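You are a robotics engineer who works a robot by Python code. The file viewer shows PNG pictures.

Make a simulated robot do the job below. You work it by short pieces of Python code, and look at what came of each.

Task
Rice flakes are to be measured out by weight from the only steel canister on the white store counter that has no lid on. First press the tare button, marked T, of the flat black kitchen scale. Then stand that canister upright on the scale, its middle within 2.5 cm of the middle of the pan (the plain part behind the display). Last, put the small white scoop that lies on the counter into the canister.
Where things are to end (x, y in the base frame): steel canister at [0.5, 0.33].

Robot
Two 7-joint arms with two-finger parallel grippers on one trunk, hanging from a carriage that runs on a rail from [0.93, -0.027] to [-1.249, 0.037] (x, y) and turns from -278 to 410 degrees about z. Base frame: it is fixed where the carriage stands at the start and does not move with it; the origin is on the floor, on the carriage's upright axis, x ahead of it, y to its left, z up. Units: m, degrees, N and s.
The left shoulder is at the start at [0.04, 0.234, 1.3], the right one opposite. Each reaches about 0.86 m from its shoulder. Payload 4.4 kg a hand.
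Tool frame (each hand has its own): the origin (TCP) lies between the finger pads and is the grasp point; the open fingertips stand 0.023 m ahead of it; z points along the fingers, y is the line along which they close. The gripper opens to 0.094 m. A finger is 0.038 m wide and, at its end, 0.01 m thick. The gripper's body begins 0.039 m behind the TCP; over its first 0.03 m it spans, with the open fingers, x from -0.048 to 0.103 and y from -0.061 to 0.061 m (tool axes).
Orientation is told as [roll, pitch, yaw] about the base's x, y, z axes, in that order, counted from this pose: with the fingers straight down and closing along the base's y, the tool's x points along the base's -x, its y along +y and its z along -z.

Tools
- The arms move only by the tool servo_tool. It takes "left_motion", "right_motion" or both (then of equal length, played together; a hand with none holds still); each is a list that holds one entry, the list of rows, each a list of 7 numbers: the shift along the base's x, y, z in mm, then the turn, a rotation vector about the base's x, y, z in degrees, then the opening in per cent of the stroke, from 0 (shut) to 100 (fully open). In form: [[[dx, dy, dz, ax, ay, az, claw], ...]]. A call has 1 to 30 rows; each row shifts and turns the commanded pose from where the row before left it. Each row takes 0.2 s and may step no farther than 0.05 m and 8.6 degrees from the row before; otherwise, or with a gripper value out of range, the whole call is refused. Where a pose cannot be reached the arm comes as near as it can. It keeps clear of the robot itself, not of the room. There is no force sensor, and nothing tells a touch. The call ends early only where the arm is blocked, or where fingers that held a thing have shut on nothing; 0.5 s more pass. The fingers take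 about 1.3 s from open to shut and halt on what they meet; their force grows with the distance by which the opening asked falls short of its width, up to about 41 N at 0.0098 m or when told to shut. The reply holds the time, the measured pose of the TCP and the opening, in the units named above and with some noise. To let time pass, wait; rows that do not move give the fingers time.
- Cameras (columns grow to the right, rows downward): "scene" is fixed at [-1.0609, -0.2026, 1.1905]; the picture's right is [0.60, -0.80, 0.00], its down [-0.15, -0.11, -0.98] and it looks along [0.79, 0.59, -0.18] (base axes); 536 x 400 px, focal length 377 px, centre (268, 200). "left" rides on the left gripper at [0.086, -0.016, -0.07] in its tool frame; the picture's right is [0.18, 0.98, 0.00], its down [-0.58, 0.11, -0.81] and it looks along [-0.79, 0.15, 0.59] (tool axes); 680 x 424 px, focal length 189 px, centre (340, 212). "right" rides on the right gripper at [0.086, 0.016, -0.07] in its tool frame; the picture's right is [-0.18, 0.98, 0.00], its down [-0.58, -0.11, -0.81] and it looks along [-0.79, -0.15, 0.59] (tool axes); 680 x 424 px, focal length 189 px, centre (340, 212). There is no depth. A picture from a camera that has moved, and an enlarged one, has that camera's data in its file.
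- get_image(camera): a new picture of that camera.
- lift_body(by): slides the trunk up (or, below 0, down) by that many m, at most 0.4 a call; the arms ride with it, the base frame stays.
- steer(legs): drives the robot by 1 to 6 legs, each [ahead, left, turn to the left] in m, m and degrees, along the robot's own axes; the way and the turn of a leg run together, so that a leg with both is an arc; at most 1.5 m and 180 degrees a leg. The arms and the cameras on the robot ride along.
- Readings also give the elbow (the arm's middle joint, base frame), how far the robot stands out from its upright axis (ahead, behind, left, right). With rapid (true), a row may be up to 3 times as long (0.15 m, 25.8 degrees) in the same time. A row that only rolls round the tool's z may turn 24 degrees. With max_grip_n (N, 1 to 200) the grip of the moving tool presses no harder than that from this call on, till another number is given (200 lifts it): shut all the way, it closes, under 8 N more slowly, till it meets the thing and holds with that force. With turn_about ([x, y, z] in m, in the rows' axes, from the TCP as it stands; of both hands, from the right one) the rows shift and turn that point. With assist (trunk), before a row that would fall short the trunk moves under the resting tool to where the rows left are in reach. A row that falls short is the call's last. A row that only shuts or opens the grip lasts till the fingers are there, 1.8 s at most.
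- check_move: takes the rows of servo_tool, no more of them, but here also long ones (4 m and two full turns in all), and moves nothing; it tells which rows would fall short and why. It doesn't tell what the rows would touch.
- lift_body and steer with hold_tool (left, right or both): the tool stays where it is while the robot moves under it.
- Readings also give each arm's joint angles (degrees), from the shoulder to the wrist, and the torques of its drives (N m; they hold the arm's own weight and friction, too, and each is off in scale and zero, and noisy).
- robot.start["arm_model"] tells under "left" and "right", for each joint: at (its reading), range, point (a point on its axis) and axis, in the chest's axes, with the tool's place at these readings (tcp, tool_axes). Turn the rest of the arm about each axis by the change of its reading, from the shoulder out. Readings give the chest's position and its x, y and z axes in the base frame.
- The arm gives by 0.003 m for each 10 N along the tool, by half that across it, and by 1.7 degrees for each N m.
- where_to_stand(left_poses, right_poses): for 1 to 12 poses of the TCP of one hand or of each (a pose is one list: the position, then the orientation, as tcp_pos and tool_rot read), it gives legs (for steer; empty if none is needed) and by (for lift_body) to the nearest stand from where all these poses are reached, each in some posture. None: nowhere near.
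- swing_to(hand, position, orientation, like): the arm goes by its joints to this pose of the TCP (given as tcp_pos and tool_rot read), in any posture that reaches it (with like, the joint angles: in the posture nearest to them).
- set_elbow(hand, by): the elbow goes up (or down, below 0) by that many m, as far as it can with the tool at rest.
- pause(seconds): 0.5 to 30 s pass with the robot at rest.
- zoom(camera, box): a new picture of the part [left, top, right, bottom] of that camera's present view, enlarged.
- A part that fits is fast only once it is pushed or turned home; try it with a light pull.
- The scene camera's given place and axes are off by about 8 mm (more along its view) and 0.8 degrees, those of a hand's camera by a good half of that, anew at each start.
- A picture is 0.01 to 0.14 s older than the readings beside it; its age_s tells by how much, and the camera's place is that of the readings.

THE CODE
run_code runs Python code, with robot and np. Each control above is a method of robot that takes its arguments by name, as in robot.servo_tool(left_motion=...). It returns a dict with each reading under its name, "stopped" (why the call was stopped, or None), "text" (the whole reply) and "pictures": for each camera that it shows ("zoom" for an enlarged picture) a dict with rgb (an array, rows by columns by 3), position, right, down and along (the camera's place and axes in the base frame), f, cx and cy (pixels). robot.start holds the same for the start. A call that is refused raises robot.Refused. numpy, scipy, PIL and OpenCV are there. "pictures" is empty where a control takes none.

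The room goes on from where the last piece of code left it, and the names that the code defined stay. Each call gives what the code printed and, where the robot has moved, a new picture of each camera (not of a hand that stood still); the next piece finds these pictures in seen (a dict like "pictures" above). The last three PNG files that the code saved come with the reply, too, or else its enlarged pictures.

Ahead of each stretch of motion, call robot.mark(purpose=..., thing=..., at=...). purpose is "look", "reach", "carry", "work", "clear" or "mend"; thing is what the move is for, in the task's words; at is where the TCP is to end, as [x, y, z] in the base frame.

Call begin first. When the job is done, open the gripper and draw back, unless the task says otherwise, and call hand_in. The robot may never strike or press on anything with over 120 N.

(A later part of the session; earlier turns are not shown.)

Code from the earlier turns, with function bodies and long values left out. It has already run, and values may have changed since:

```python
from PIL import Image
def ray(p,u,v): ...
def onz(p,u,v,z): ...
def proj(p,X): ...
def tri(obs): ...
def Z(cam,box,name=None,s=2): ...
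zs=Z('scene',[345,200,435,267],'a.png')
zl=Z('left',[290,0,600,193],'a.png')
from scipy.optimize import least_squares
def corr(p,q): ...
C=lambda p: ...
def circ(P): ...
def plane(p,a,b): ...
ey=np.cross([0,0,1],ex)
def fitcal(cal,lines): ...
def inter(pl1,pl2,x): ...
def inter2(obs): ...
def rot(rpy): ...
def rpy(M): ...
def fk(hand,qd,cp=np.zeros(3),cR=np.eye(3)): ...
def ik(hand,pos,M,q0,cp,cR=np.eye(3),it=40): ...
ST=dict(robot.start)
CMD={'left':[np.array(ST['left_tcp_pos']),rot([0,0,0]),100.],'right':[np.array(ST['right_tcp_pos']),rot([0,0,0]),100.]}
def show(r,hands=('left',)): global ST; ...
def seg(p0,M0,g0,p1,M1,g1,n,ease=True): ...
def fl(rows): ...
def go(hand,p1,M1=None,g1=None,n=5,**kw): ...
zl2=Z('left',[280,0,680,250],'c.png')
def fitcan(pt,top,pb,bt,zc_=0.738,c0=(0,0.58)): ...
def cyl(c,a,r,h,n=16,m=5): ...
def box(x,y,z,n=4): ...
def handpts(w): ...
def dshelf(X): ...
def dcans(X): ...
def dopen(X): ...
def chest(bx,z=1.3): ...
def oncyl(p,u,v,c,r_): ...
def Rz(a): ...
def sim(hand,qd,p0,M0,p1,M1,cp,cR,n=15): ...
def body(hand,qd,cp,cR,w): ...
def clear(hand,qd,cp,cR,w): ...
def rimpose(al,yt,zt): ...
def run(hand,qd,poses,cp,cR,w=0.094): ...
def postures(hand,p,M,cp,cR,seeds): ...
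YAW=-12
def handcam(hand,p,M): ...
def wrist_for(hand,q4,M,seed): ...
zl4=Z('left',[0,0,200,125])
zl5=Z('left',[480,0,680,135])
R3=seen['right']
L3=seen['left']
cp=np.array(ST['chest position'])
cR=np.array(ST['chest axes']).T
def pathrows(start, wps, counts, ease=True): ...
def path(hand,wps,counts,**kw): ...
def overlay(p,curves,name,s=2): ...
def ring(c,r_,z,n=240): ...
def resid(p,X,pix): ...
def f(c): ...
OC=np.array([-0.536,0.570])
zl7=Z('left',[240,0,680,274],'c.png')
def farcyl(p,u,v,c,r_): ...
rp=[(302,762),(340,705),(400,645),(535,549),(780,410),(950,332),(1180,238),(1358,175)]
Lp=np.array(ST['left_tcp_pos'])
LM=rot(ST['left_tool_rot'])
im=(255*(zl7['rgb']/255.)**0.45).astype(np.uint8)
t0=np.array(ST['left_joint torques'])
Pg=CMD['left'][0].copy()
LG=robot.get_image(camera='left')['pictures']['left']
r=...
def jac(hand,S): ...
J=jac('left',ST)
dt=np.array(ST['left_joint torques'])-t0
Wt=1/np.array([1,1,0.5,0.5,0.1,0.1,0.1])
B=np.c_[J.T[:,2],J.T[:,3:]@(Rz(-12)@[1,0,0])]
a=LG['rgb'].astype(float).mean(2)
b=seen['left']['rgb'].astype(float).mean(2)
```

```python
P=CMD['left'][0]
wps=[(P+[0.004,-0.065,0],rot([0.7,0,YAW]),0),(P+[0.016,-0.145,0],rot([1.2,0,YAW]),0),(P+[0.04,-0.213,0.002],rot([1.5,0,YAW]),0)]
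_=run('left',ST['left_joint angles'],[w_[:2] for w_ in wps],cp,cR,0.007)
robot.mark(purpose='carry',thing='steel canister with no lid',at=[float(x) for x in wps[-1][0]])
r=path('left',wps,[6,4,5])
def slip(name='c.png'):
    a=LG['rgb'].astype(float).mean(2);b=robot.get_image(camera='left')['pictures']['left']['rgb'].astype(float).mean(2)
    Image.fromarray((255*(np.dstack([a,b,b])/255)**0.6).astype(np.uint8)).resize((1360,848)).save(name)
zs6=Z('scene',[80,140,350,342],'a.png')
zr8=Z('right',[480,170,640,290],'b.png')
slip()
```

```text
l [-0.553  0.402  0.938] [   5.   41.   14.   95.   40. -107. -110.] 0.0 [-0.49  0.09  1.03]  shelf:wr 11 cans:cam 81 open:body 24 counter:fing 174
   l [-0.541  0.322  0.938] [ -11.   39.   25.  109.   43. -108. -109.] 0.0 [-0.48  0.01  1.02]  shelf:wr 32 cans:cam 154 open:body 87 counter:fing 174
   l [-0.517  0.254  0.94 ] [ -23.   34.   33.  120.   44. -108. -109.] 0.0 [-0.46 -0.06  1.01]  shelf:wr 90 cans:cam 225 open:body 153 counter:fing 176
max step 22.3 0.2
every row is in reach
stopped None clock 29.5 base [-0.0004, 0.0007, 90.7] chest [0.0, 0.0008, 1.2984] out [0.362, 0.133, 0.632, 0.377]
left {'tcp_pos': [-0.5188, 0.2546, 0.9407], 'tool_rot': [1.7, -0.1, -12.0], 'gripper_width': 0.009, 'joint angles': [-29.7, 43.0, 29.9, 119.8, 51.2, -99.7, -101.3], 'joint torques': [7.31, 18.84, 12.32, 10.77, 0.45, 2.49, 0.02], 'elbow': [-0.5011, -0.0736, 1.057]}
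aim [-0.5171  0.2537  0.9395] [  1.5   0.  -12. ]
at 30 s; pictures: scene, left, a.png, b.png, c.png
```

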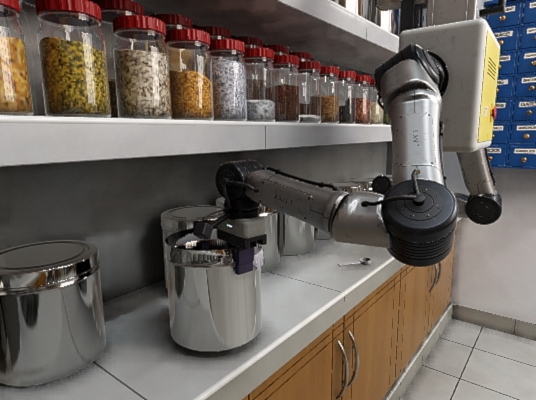

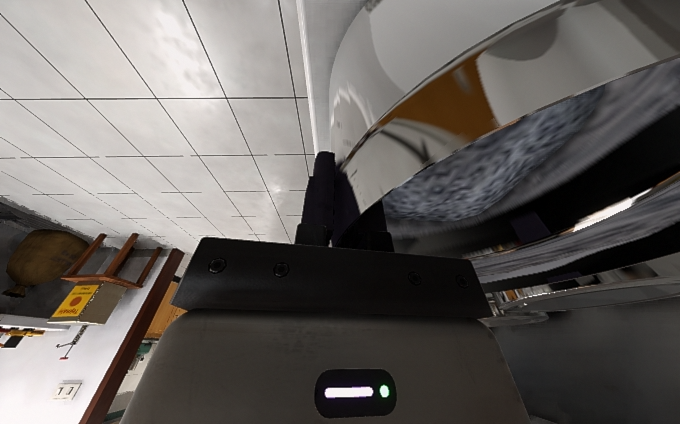

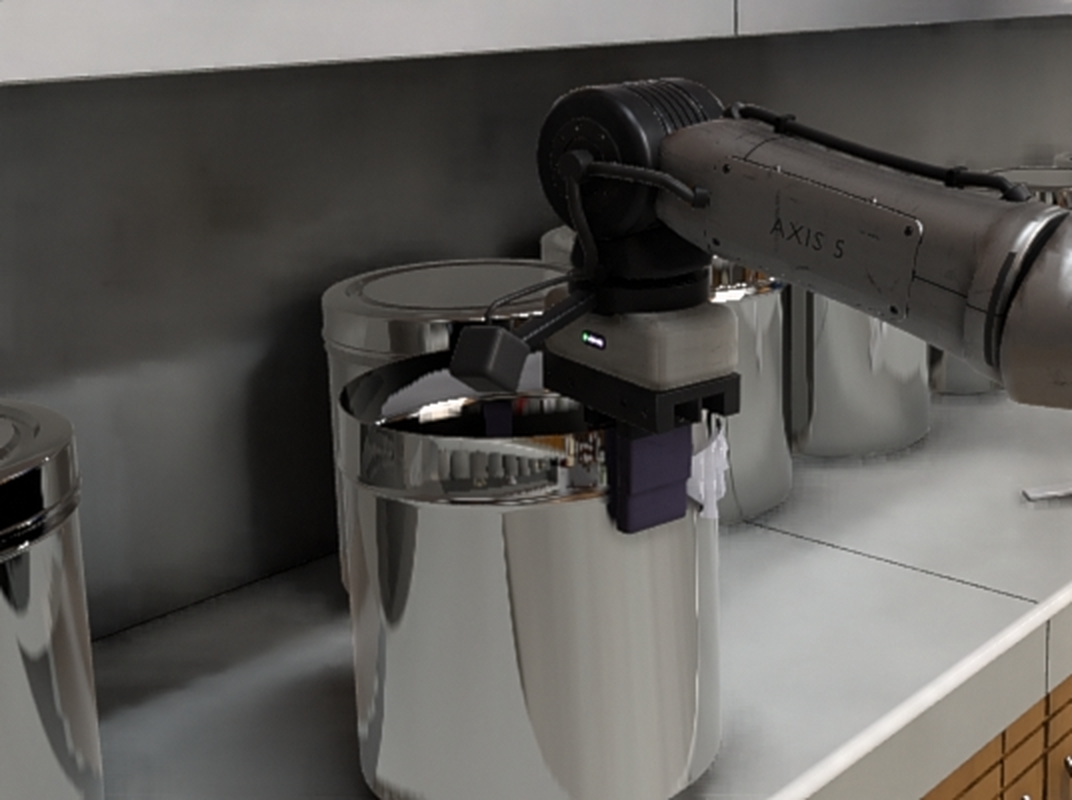

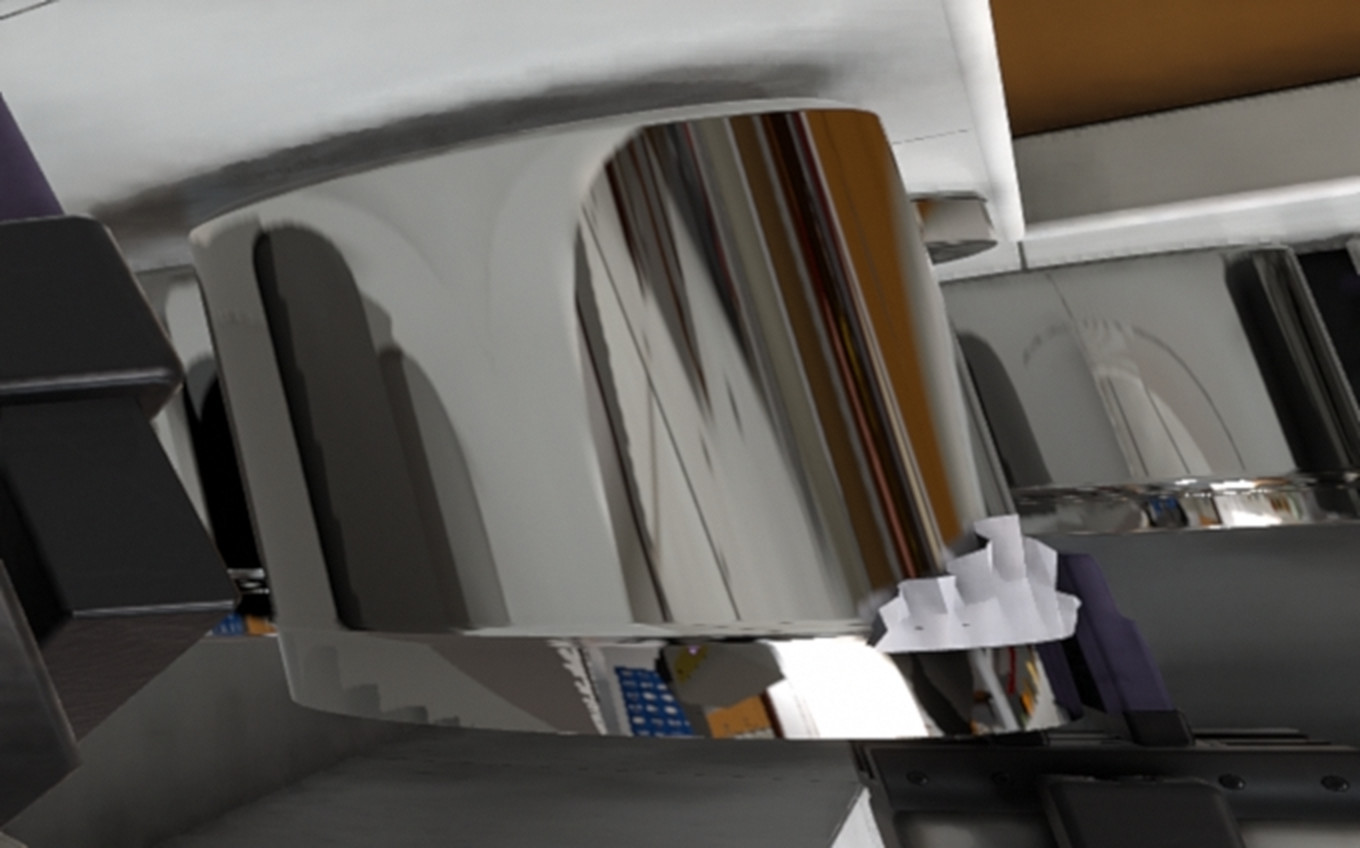

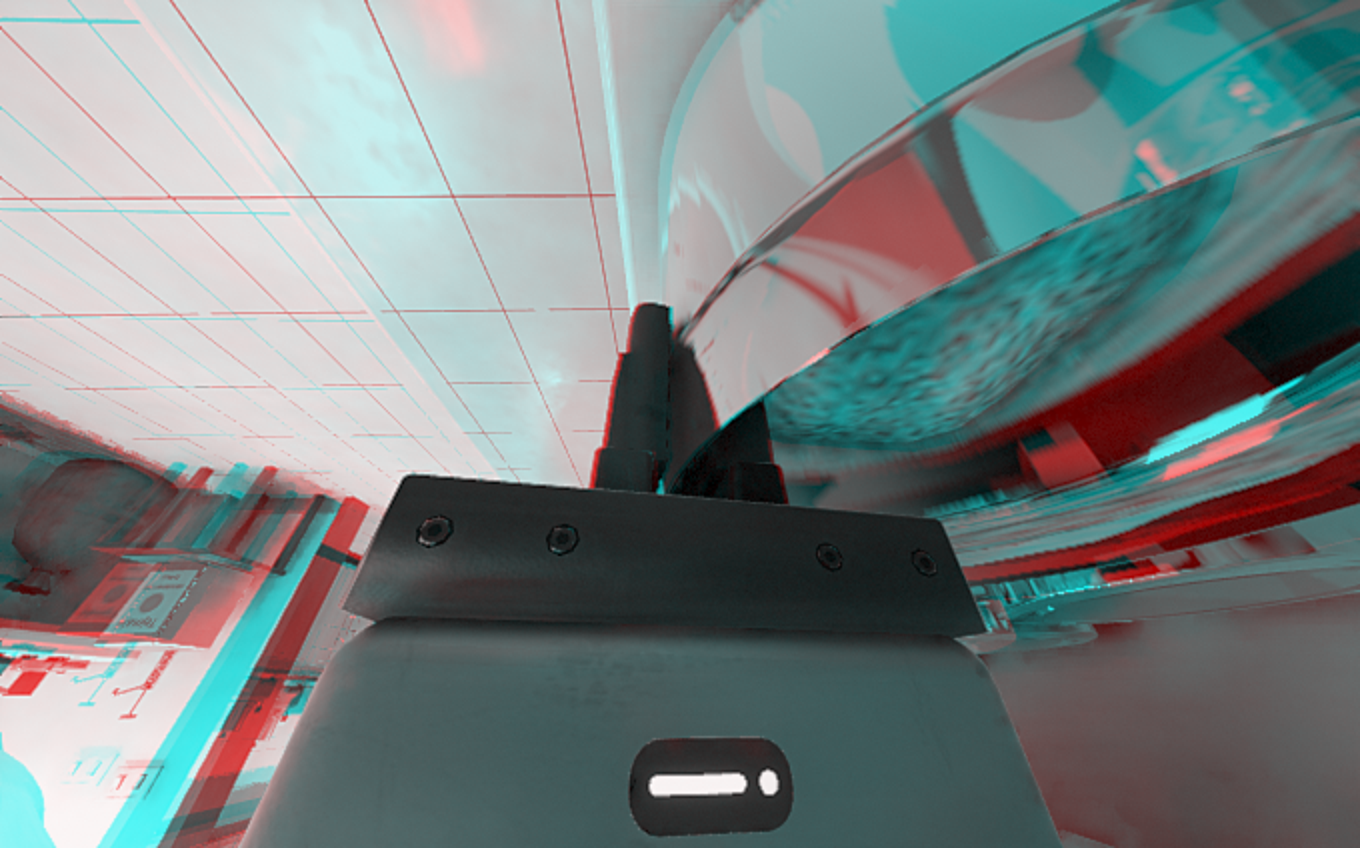

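```python
zr7=Z('right',[390,35,560,145],'a.png')
zs7=Z('scene',[330,245,378,281],'b.png')
LG2=robot.get_image(camera='left')['pictures']['left']
zcs=Z('scene',[120,215,300,360],'c.png')
print(ST['right_tcp_pos'],ST['right_tool_rot'])
```

```text
[0.2298, 0.3056, 0.8477] [-0.1, -24.8, 132.8]
at 30 s; pictures: a.png, b.png, c.png
```

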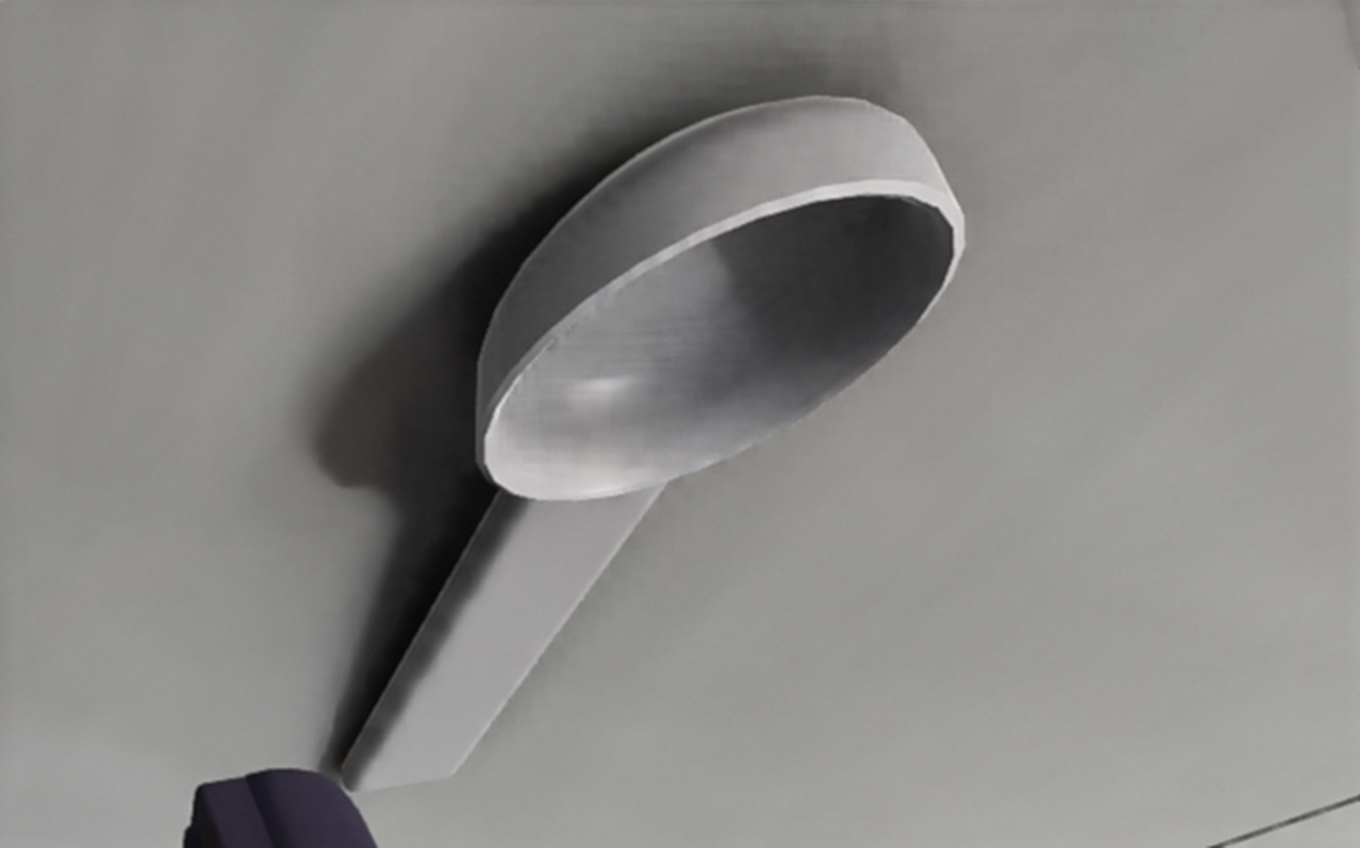

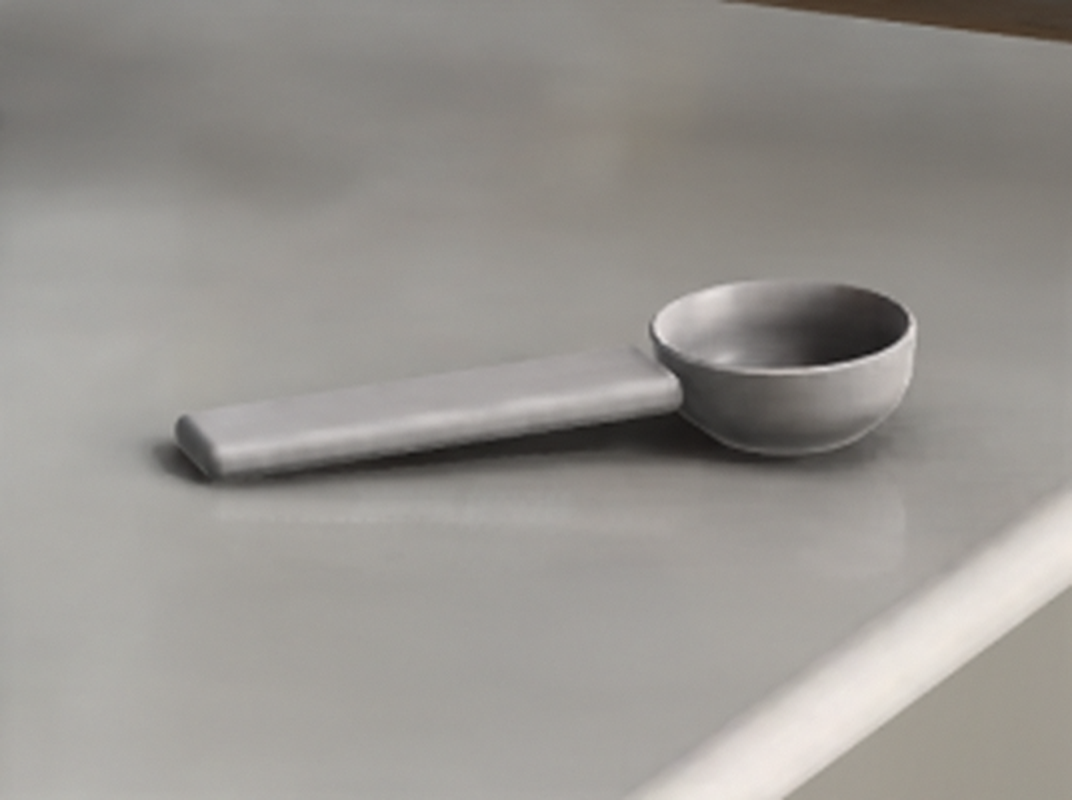

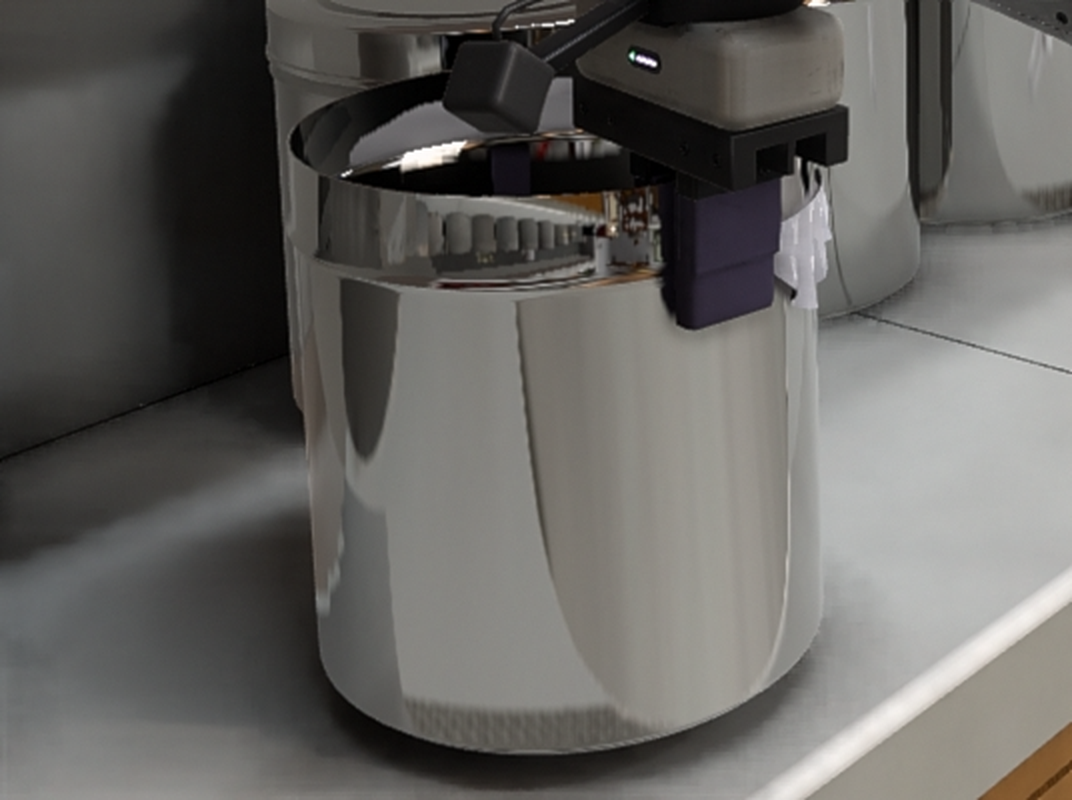

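```python
A1=tri([(zr7,455/2,774/2),(C(zs7),218/2,452/2)]);A2=tri([(zr7,356/2,788/2),(C(zs7),186/2,414/2)])
print(A1,A2)
print('bowl',tri([(zr7,700/2,355/2),(C(zs7),783/2,326/2)]),tri([(zl4,465,238),(C(zs7),783/2,326/2)]))
print('root',tri([(zl4,343,184),(C(zs7),678/2,381/2)]))
for z in (0.745,0.752): print([onz(zr7,u/2,v/2,z) for u,v in[(455,774),(356,788),(666,484),(510,494)]])
```

```text
(array([0.0593, 0.3147, 0.7444]), [array([-1.8,  3.3]), array([2.5, 2.4])]) (array([0.0704, 0.3251, 0.7446]), [array([-2.4,  4.9]), array([3.5, 3.8])])
bowl (array([0.1311, 0.2549, 0.7562]), [array([-1.7,  2.5]), array([1.4, 0.7])]) (array([0.1252, 0.2548, 0.7584]), [array([10.1,  9.2]), array([-5.3, -0.9])])
root (array([0.1053, 0.2629, 0.7538]), [array([9.9, 8.1]), array([-4.3, -1.1])])
[array([0.0617, 0.313 , 0.745 ]), array([0.0729, 0.3228, 0.745 ]), array([0.099 , 0.2683, 0.745 ]), array([0.1148, 0.2785, 0.745 ])]
[array([0.0742, 0.3078, 0.752 ]), array([0.0848, 0.317 , 0.752 ]), array([0.1095, 0.2655, 0.752 ]), array([0.1244, 0.2751, 0.752 ])]
at 30 s; pictures: none, as the robot has not moved
```

```python
cp=np.array(ST['chest position']);cR=np.array(ST['chest axes']).T
MS=rot([0,8,134]);PS=np.array([0.097,0.287,0.7445])-MS@[0,0,0.023]
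CMD['right']=[np.array(ST['right_tcp_pos']),rot(ST['right_tool_rot']),100.]
_=run('right',ST['right_joint angles'],[(PS+[0.006,0,0.025],MS),(PS,MS)],cp,cR)
robot.mark(purpose='reach',thing='small white scoop',at=[float(x) for x in PS+[0.004,0,0.025]])
r=go('right',PS+[0.004,0,0.025],MS,45,n=7)
zr9=Z('right',[240,40,460,260],'a.png')
zs8=Z('scene',[320,230,388,281],'b.png')
```

```text
r [0.101 0.289 0.792] [ -10.   -0.  -25.  109.   -7. -108.  -21.] 0.0 [0.22 0.01 0.92]  shelf:wr 159 cans:body 117 open:wr 515 counter:fing 27
   r [0.095 0.289 0.767] [  -9.   -1.  -25.  104.   -7. -104.  -20.] 0.0 [0.22 0.01 0.92]  shelf:wr 183 cans:body 118 open:wr 510 counter:fing 2
stopped None clock 32.1 base [-0.0004, 0.0007, 90.7] chest [0.0001, 0.0007, 1.2984] out [0.361, 0.131, 0.632, 0.3]
right {'tcp_pos': [0.0966, 0.291, 0.79], 'tool_rot': [-0.1, 7.9, 133.8], 'gripper_width': 0.0428, 'joint angles': [-8.7, -0.4, -25.3, 107.8, -6.8, -107.5, -19.7], 'joint torques': [4.57, -4.21, 3.02, 7.09, 0.05, 0.11, -0.38], 'elbow': [0.2172, 0.0143, 0.9234]}
at 32 s; pictures: scene, right, a.png, b.png
```

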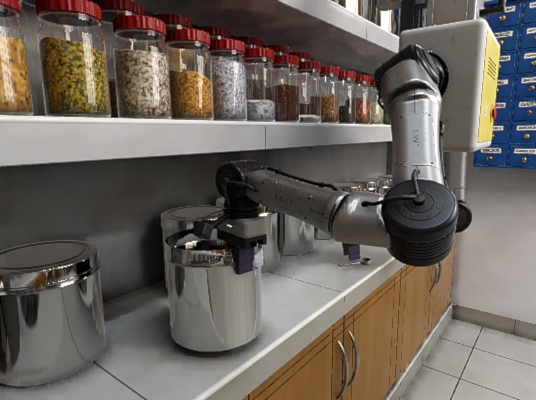

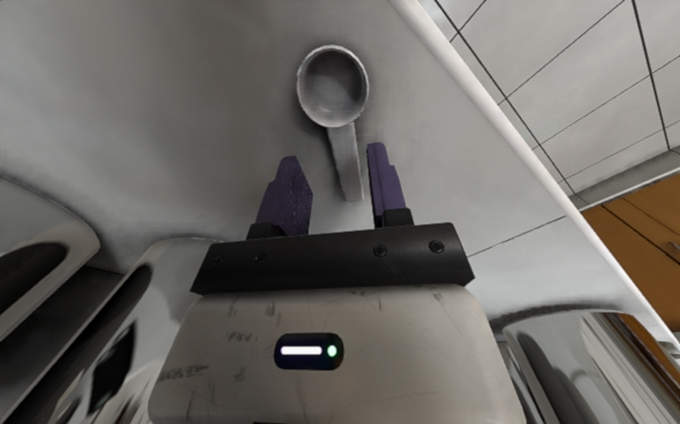

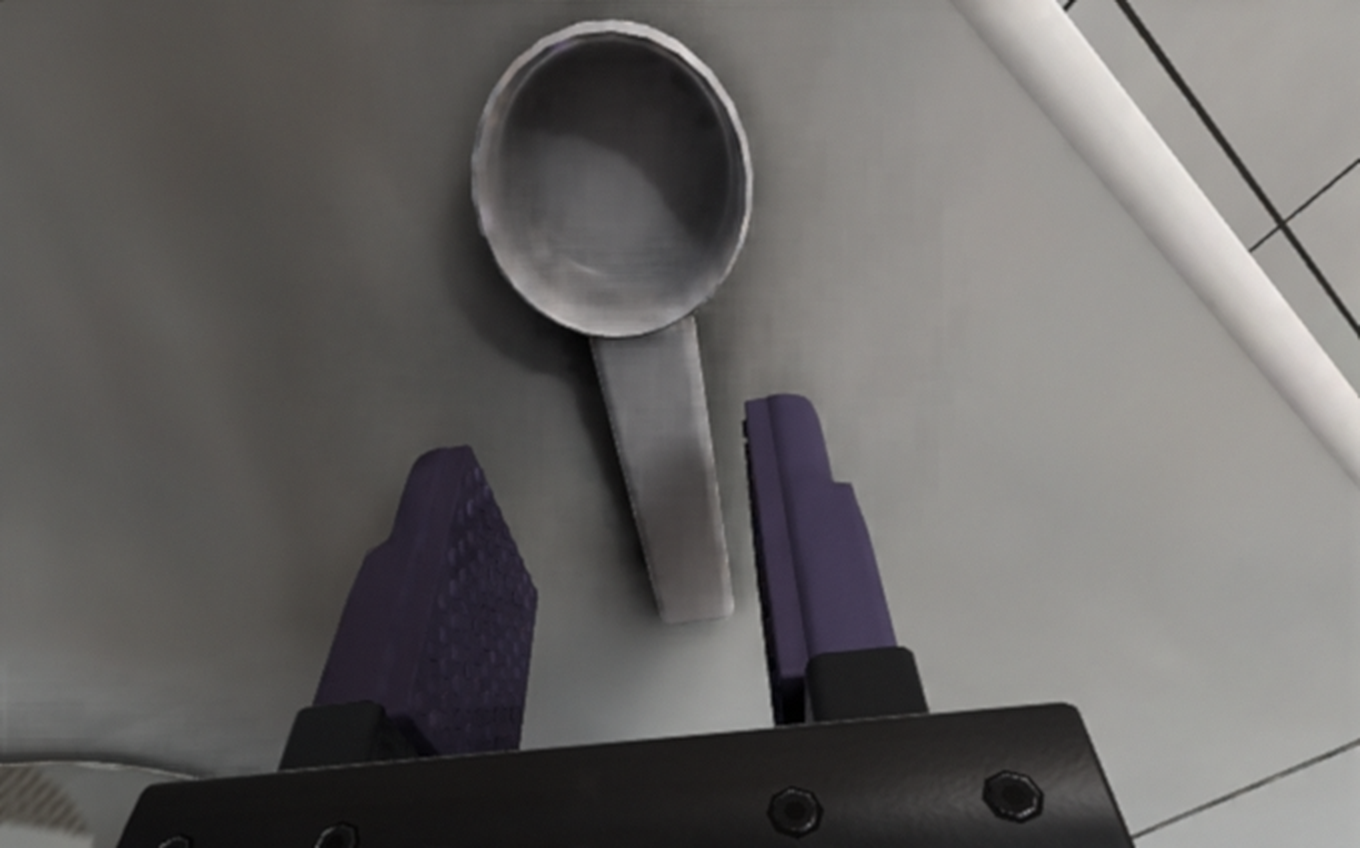

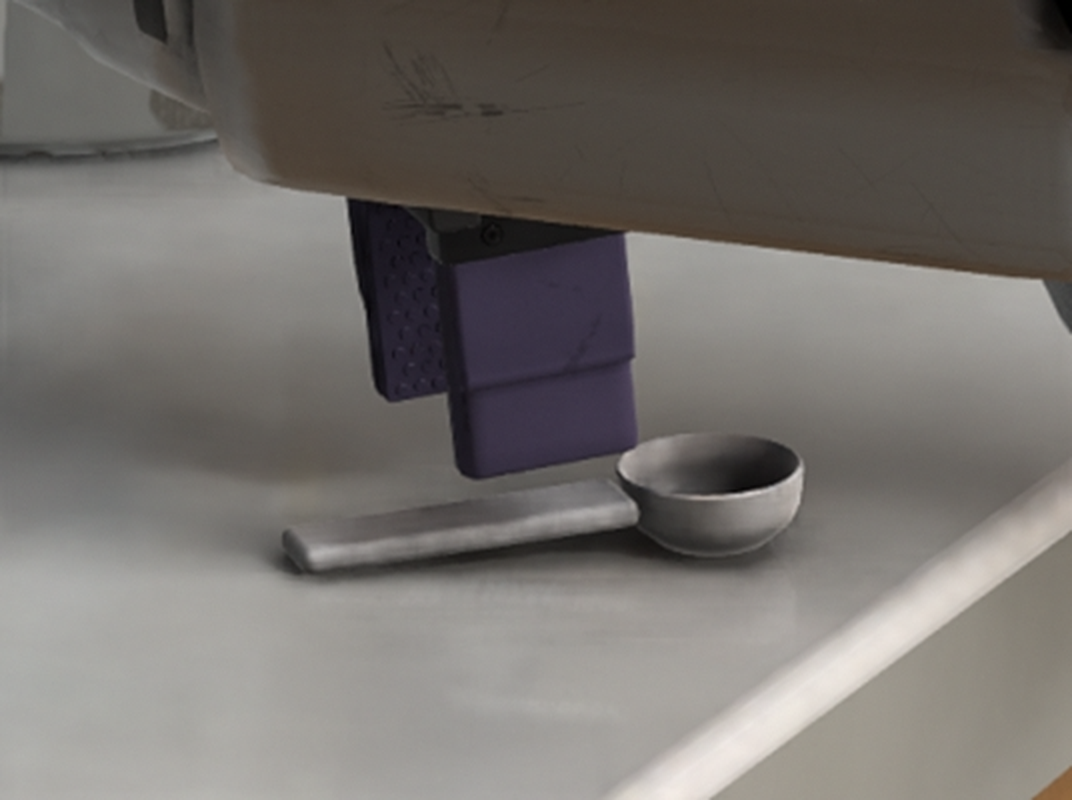

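```python
Rp=np.array(ST['right_tcp_pos']);RM=rot(ST['right_tool_rot'])
t1=tri([(zr7,455/2,774/2),(zr9,731/2,615/2)]);t2=tri([(zr7,356/2,788/2),(zr9,665/2,623/2)]);print(t1,t2)
print(tri([(C(zs7),218/2,452/2),(zr9,731/2,615/2)]),tri([(C(zs7),678/2,381/2),(zr9,692/2,317/2)]))
print('tips proj',proj(zr9,Rp+np.array([[.019,-.0214,.023],[.019,.0214,.023]])@RM.T)*2,'seen (470,446),(746,402)')
print('tips scene',proj(C(zs8),Rp+np.array([[-.017,.030,.023],[.017,.030,.023],[-.017,-.0214,.023]])@RM.T)*2,'seen (470,478),(632,452),(388,402)')
for u,v,z in[(698,619,0.7445),(642,327,0.753)]:
    X=onz(zr9,u/2,v/2,z);print(X,RM.T@(X-Rp))
```

```text
(array([0.0591, 0.3129, 0.7428]), [array([ 3.5, -4.2]), array([-1.6,  2.6])]) (array([0.0706, 0.3232, 0.743 ]), [array([ 2.1, -2.9]), array([-1. ,  1.8])])
(array([0.0589, 0.3133, 0.7439]), [array([6.2, 5.4]), array([-1.8,  4.8])]) (array([0.1085, 0.261 , 0.7522]), [array([5.8, 2.3]), array([-1.9,  6. ])])
tips proj [[482.5446 463.8219]
 [759.8144 420.3693]] seen (470,446),(746,402)
tips scene [[479.9285 489.7669]
 [633.3092 460.1488]
 [399.8145 411.9972]] seen (470,478),(632,452),(388,402)
[0.066  0.3154 0.7445] [-0.0447  0.0053  0.0397]
[0.1149 0.2645 0.753 ] [0.0264 0.0052 0.041 ]
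at 32 s; pictures: none, as the robot has not moved
```

```python
PS=np.array([0.0950,0.2828,0.7438])-MS@[0,0,0.023]
CMD['right'][0]=np.array(ST['right_tcp_pos'])
robot.mark(purpose='reach',thing='small white scoop',at=[float(x) for x in PS])
rows=fl(seg(CMD['right'][0],MS,45,PS,MS,33,4))+[[0,0,0,0,0,0,0]]
r=robot.servo_tool(right_motion=[rows],max_grip_n=15);show(r,('right','left'));CMD['right']=[PS,MS,0];print(PS)
zr9=Z('right',[240,40,460,260],'a.png')
zs8=Z('scene',[320,230,388,281],'b.png')
```

```text
stopped None clock 35.3 base [-0.0004, 0.0007, 90.7] chest [0.0002, 0.0007, 1.2989] out [0.355, 0.131, 0.632, 0.299]
right {'tcp_pos': [0.0932, 0.2856, 0.7665], 'tool_rot': [-0.2, 8.2, 133.9], 'gripper_width': 0.0171, 'joint angles': [-9.7, -1.0, -25.2, 104.0, -7.9, -103.1, -19.6], 'joint torques': [4.18, -4.46, 2.33, 6.92, -0.06, 0.1, -0.32], 'elbow': [0.2134, 0.0065, 0.9231]}
left {'tcp_pos': [-0.5185, 0.2544, 0.9406], 'tool_rot': [1.7, -0.1, -12.1], 'gripper_width': 0.0093, 'joint angles': [-29.7, 42.9, 29.9, 119.7, 51.2, -99.7, -101.3], 'joint torques': [7.71, 18.66, 12.14, 10.74, 0.44, 2.53, 0.01], 'elbow': [-0.5011, -0.0736, 1.057]}
[0.0928 0.2851 0.7666]
at 35 s; pictures: scene, right, a.png, b.png
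```

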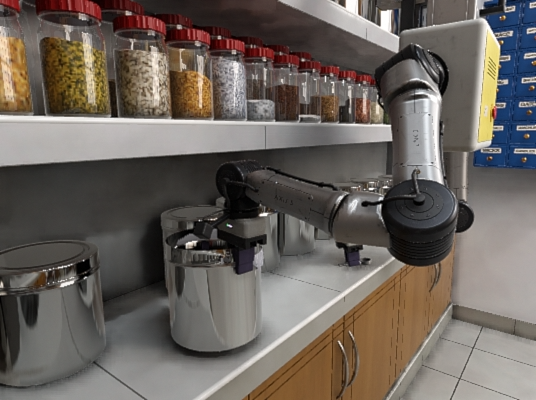

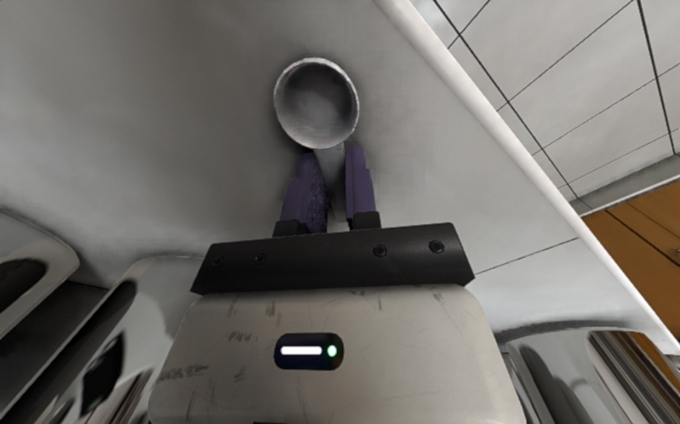

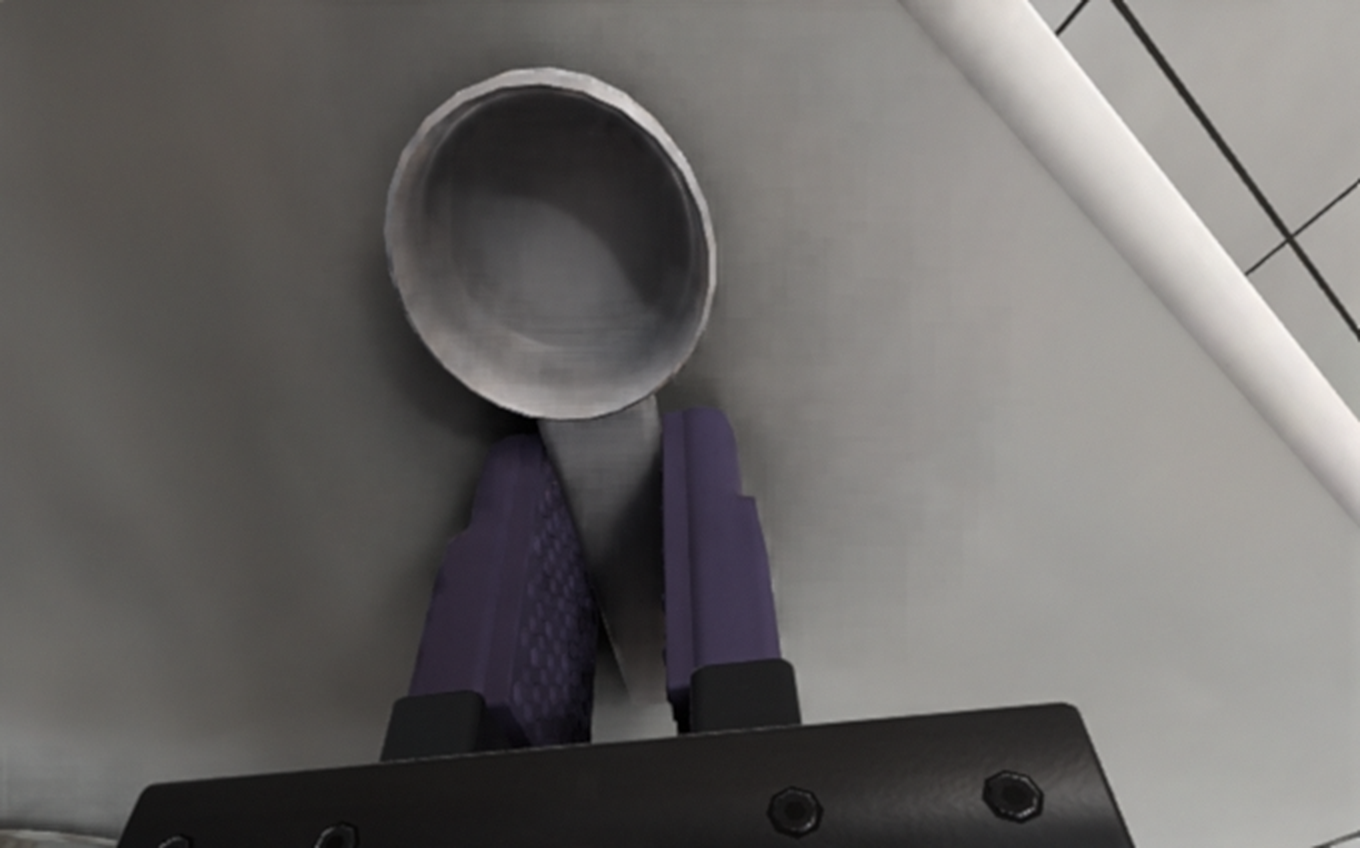

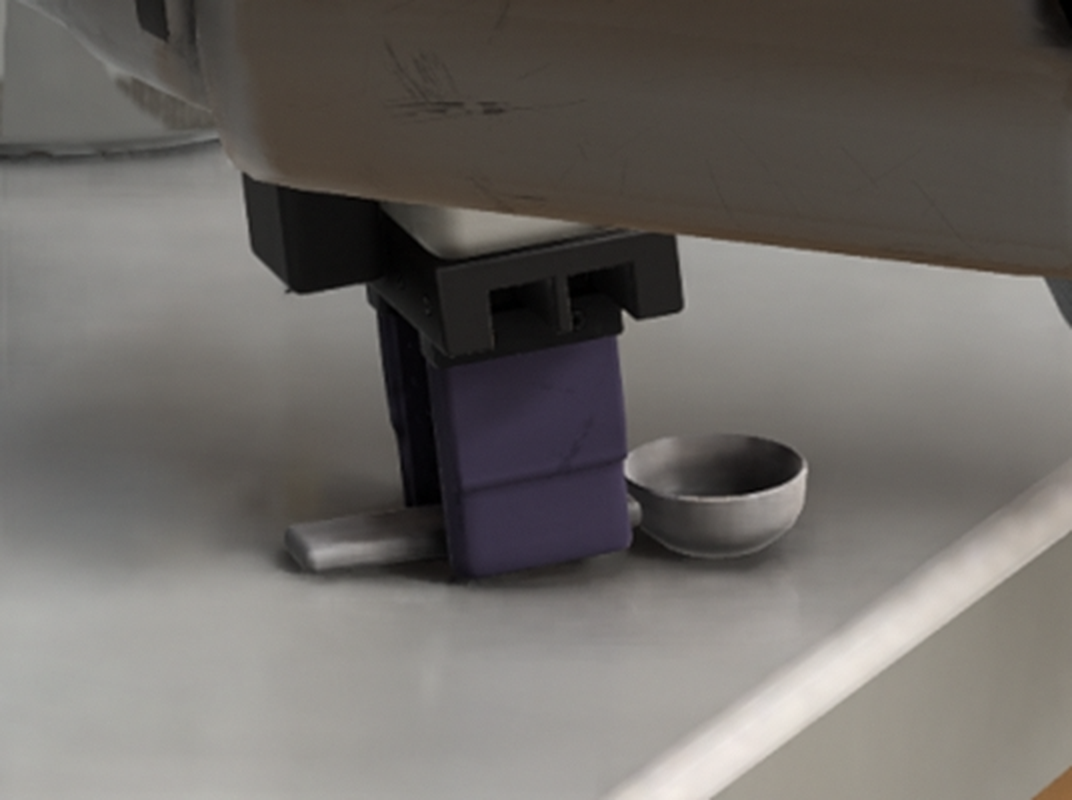

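```python
def dshelf(X):
    dy=0.363-X@ey;dz=1.146-X[:,2]
    return np.where((dy<0)&(dz<0),np.maximum(dy,dz),np.hypot(np.maximum(dy,0),np.maximum(dz,0)))
def dtrunk(hand,qd,cp,cR):
    d=body(hand,qd,cp,cR,0.02);X=(np.vstack([d['up'],d['elb'],d['wr'],d['fore']])-cp)@cR
    return np.linalg.norm(np.maximum(np.abs(X)-[0.094,0.16,0.135],0),axis=1).min().round(3)
OC0=OC.copy();OC=np.array([0.497,0.333]);OZ=0.973
for bx in(0.50,0.55,0.62):
    print('base',bx);c1=chest(bx,1.379);c2=chest(bx,1.45)
    a=run('left',ST['left_joint angles'],[([0.476,0.235,0.99],rot([2,0,YAW])),([0.476,0.235,0.942],rot([2,0,YAW]))],c1,cR,0.01);print('   trunk',dtrunk('left',a,c1,cR))
    b=run('right',ST['right_joint angles'],[([0.715,0.266,0.917],MS),([0.69,0.27,1.02],rot([0,12,180])),([0.51,0.31,1.03],rot([0,20,250])),([0.50,0.317,0.91],rot([0,12,250]))],c2,cR,0.02);print('   trunk',dtrunk('right',b,c2,cR))
print('bowl',circ([onz(C(zs),u/2,v/2,0.80) for u,v in[(511,146),(600,119),(720,118),(850,138),(930,172),(850,197),(720,198),(590,184)]]),circ([onz(zl,u/2,v/2,0.80) for u,v in[(135,830),(200,725),(330,665),(450,670),(560,725)]]))
print('scale edges',[onz(zl5,u,v,0.757)[:2] for u,v in[(485,2),(222,350),(400,393),(670,393),(450,352),(578,238)]],[onz(zl2,u/2,v/2,0.757)[:2] for u,v in[(300,621),(730,690),(900,628),(1358,330),(105,2),(148,381),(272,407)]])
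```

```text
base 0.5
   l [0.476 0.235 0.99 ] [  22.   19.  -71.  127.   28. -113.  -21.] 0.0 [0.17 0.17 1.05]  shelf:wr 67 cans:body 212 open:fing 3 counter:fing 226
   l [0.476 0.235 0.942] [  20.   20.  -73.  121.   25. -105.  -23.] 0.0 [0.16 0.16 1.04]  shelf:wr 71 cans:body 195 open:fing 3 counter:fing 178
   trunk 0.068
   r [0.715 0.266 0.917] [ -14.   10.  -14.  111.    3. -101.  -27.] 0.0 [ 0.79 -0.03  1.08]  shelf:wr 45 cans:body 171 open:body 66 counter:fing 152
   r [0.69 0.27 1.02] [   7.   34.  -48.  127.   22. -113.  -33.] 0.0 [0.93 0.09 1.13]  shelf:wr 15 cans:body 186 open:fing 85 counter:fing 254
   r [0.51 0.31 1.03] [  34.   18.  -83.  116.   17. -106.  -75.] 0.0 [0.82 0.24 1.15]  shelf:cam -9 cans:fing 166 open:fing 59 counter:fing 262
   r [0.5   0.317 0.91 ] [ 29.  15. -83.  95.  19. -86. -79.] 0.0 [0.8  0.21 1.13]  shelf:wr 41 cans:cam 91 open:body 15 counter:fing 144
   trunk 0.057
base 0.55
   l [0.476 0.235 0.99 ] [  16.   25.  -63.  132.   26. -113.  -28.] 0.0 [0.18 0.13 1.05]  shelf:wr 64 cans:body 212 open:fing 3 counter:fing 226
   l [0.476 0.235 0.942] [  14.   26.  -65.  125.   23. -105.  -30.] 0.0 [0.17 0.12 1.04]  shelf:wr 69 cans:body 195 open:fing 3 counter:fing 178
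   trunk 0.08
   r [0.715 0.266 0.917] [ -12.    6.  -19.  109.   -2. -103.  -24.] 0.0 [ 0.81 -0.02  1.08]  shelf:wr 44 cans:body 171 open:body 66 counter:fing 152
   r [0.69 0.27 1.02] [ -15.  -10.  -16.  124.  -27. -113.  -86.] 0.0 [ 0.71 -0.04  1.09]  shelf:wr 33 cans:body 186 open:fing 85 counter:fing 254
   r [0.51 0.31 1.03] [   1.   -6.  -49.  109.  -23. -105. -118.] 0.0 [0.72 0.05 1.08]  shelf:cam -9 cans:fing 166 open:fing 59 counter:fing 262
   r [0.5   0.317 0.91 ] [   1.   -6.  -44.   88.  -15.  -88. -115.] 0.0 [0.72 0.06 1.08]  shelf:wr 44 cans:cam 91 open:body 15 counter:fing 144
   trunk 0.01
base 0.62
   l [0.476 0.235 0.99 ] [   3.   30.  -45.  136.   23. -113.  -44.] 0.0 [0.22 0.06 1.04]  shelf:wr 61 cans:body 212 open:fing 3 counter:fing 226
   l [0.476 0.235 0.942] [   0.   31.  -47.  130.   20. -104.  -46.] 0.0 [0.21 0.04 1.04]  shelf:wr 68 cans:body 195 open:fing 3 counter:fing 178
   trunk 0.088
   r [0.715 0.266 0.917] [ -10.   -1.  -25.  105.   -8. -103.  -20.] 0.0 [ 0.84 -0.01  1.08]  shelf:wr 43 cans:body 171 open:body 66 counter:fing 152
   r [0.69 0.27 1.02] [ -13.  -14.  -25.  118.  -32. -113.  -79.] 0.0 [ 0.75 -0.03  1.09]  shelf:wr 29 cans:body 186 open:fing 85 counter:fing 254
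   r [0.51 0.31 1.03] [   4.  -13.  -53.   98.  -25. -104. -113.] 0.0 [0.74 0.07 1.09]  shelf:cam -9 cans:fing 166 open:fing 59 counter:fing 262
   r [0.5   0.317 0.91 ] [   5.  -14.  -48.   77.  -17.  -86. -110.] 0.0 [0.74 0.08 1.1 ]  shelf:wr 43 cans:cam 91 open:body 15 counter:fing 144
   trunk 0.0
bowl (array([0.759 , 0.3117, 0.0794]), np.float64(0.0034832350451753646)) (array([0.7512, 0.3057, 0.0792]), np.float64(0.0008901467005220237))
scale edges [array([0.4118, 0.2792]), array([0.4136, 0.2203]), array([0.4704, 0.2073]), array([0.5427, 0.2053]), array([0.4717, 0.2181]), array([0.4725, 0.2427])] [array([0.5826, 0.2622]), array([0.5872, 0.4028]), array([0.555 , 0.4263]), array([0.4771, 0.428 ]), array([0.4788, 0.2034]), array([0.5261, 0.2143]), array([0.5266, 0.239 ])]
at 35 s; pictures: none, as the robot has not moved
```

```python
c4=circ([onz(L3,u,v,0.742) for u,v in[(490,222),(498,204),(521,187),(560,165),(620,142),(675,130)]]);print('can4',c4,c4[0][1]-c4[0][2]+0.0294*c4[0][0])
print('can5 front',min(onz(R3,u,v,0.742)@ey for u,v in[(270,170),(300,165),(330,168),(350,180)]),'can6',min(onz(R3,u,v,0.742)@ey for u,v in[(20,130),(60,123),(120,131),(180,149),(215,168)]))
robot.mark(purpose='carry',thing='steel canister with no lid',at=[-0.5185,0.2544,1.03])
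r=robot.lift_body(by=0.09);show(r,('left','right'))
```

```text
can4 (array([-0.0948,  0.5868,  0.1038]), np.float64(0.001941185726980335)) 0.48017984677067865
can5 front 0.459625865654632 can6 0.4783937748672337
stopped None clock 37.3 base [-0.0004, 0.0007, 90.7] chest [0.0003, 0.0001, 1.3844] out [0.356, 0.129, 0.633, 0.299]
left {'tcp_pos': [-0.519, 0.2564, 1.0295], 'tool_rot': [1.3, 0.0, -11.8], 'gripper_width': 0.01, 'joint angles': [-30.3, 44.6, 29.7, 120.0, 52.5, -99.6, -99.7], 'joint torques': [7.06, 17.96, 12.44, 10.42, 0.37, 2.51, -0.07], 'elbow': [-0.5092, -0.0716, 1.15]}
right {'tcp_pos': [0.092, 0.2846, 0.8565], 'tool_rot': [-0.2, 8.2, 133.9], 'gripper_width': 0.0171, 'joint angles': [-9.7, -1.1, -25.2, 104.9, -8.0, -104.1, -19.6], 'joint torques': [3.81, -4.06, 2.28, 6.88, -0.09, 0.07, -0.33], 'elbow': [0.2124, 0.0093, 1.0098]}
at 37 s; pictures: scene, right, left
```

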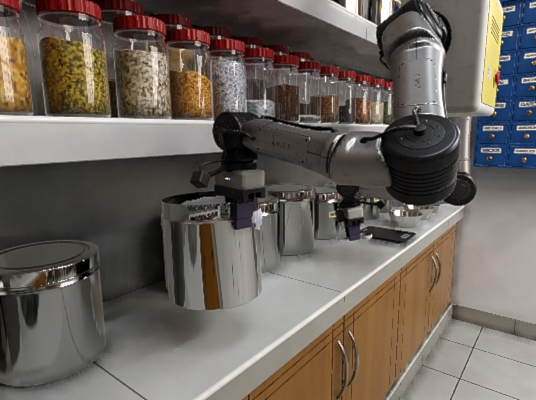

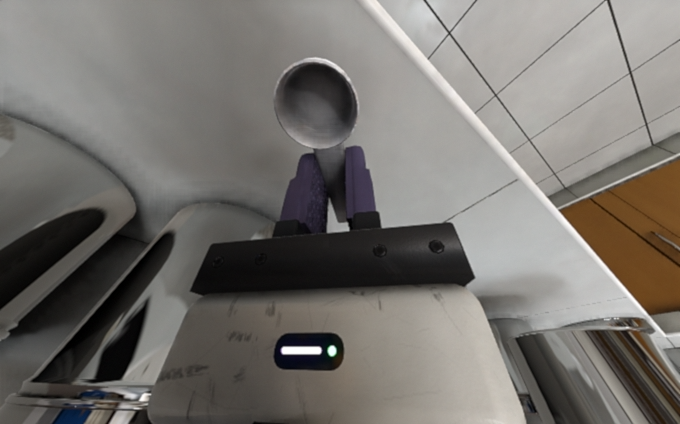

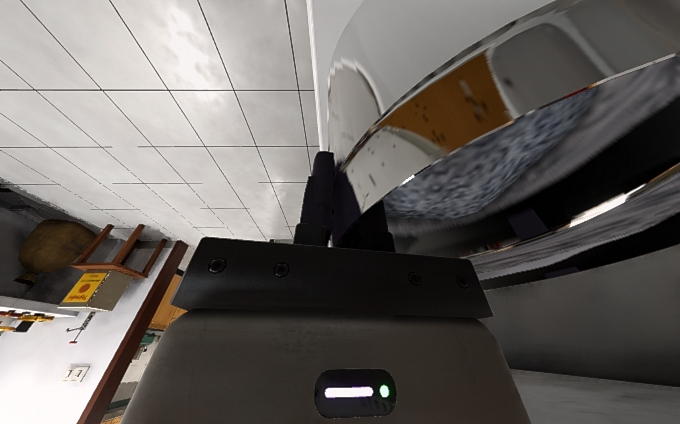

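```python
h=np.radians(ST['robot x, y, heading'][2]);d=np.array([0.55,-0.0162]);leg=[float(d@[np.cos(h),np.sin(h)]),float(d@[-np.sin(h),np.cos(h)]),0.0]
robot.mark(purpose='carry',thing='steel canister with no lid',at=[0.031,0.24,1.03])
r=robot.steer(legs=[leg]);show(r,('left','right'))
slip('a.png')
```

```text
stopped None clock 40.9 base [0.5533, -0.0144, 90.5] chest [0.5546, -0.0167, 1.384] out [0.356, 0.131, 0.631, 0.299]
left {'tcp_pos': [0.0359, 0.2414, 1.0289], 'tool_rot': [1.6, -0.3, -12.2], 'gripper_width': 0.0101, 'joint angles': [-30.5, 44.3, 29.9, 120.3, 52.6, -99.4, -99.9], 'joint torques': [8.3, 19.32, 12.67, 9.85, 0.26, 2.38, 0.09], 'elbow': [0.0459, -0.085, 1.1471]}
right {'tcp_pos': [0.647, 0.2678, 0.8561], 'tool_rot': [-0.2, 8.3, 133.6], 'gripper_width': 0.0171, 'joint angles': [-9.7, -1.1, -25.2, 104.8, -8.0, -104.1, -19.6], 'joint torques': [3.84, -3.81, 2.78, 7.37, 0.01, 0.03, -0.4], 'elbow': [0.7685, -0.0116, 1.0116]}
at 41 s; pictures: scene, right, left, a.png
```

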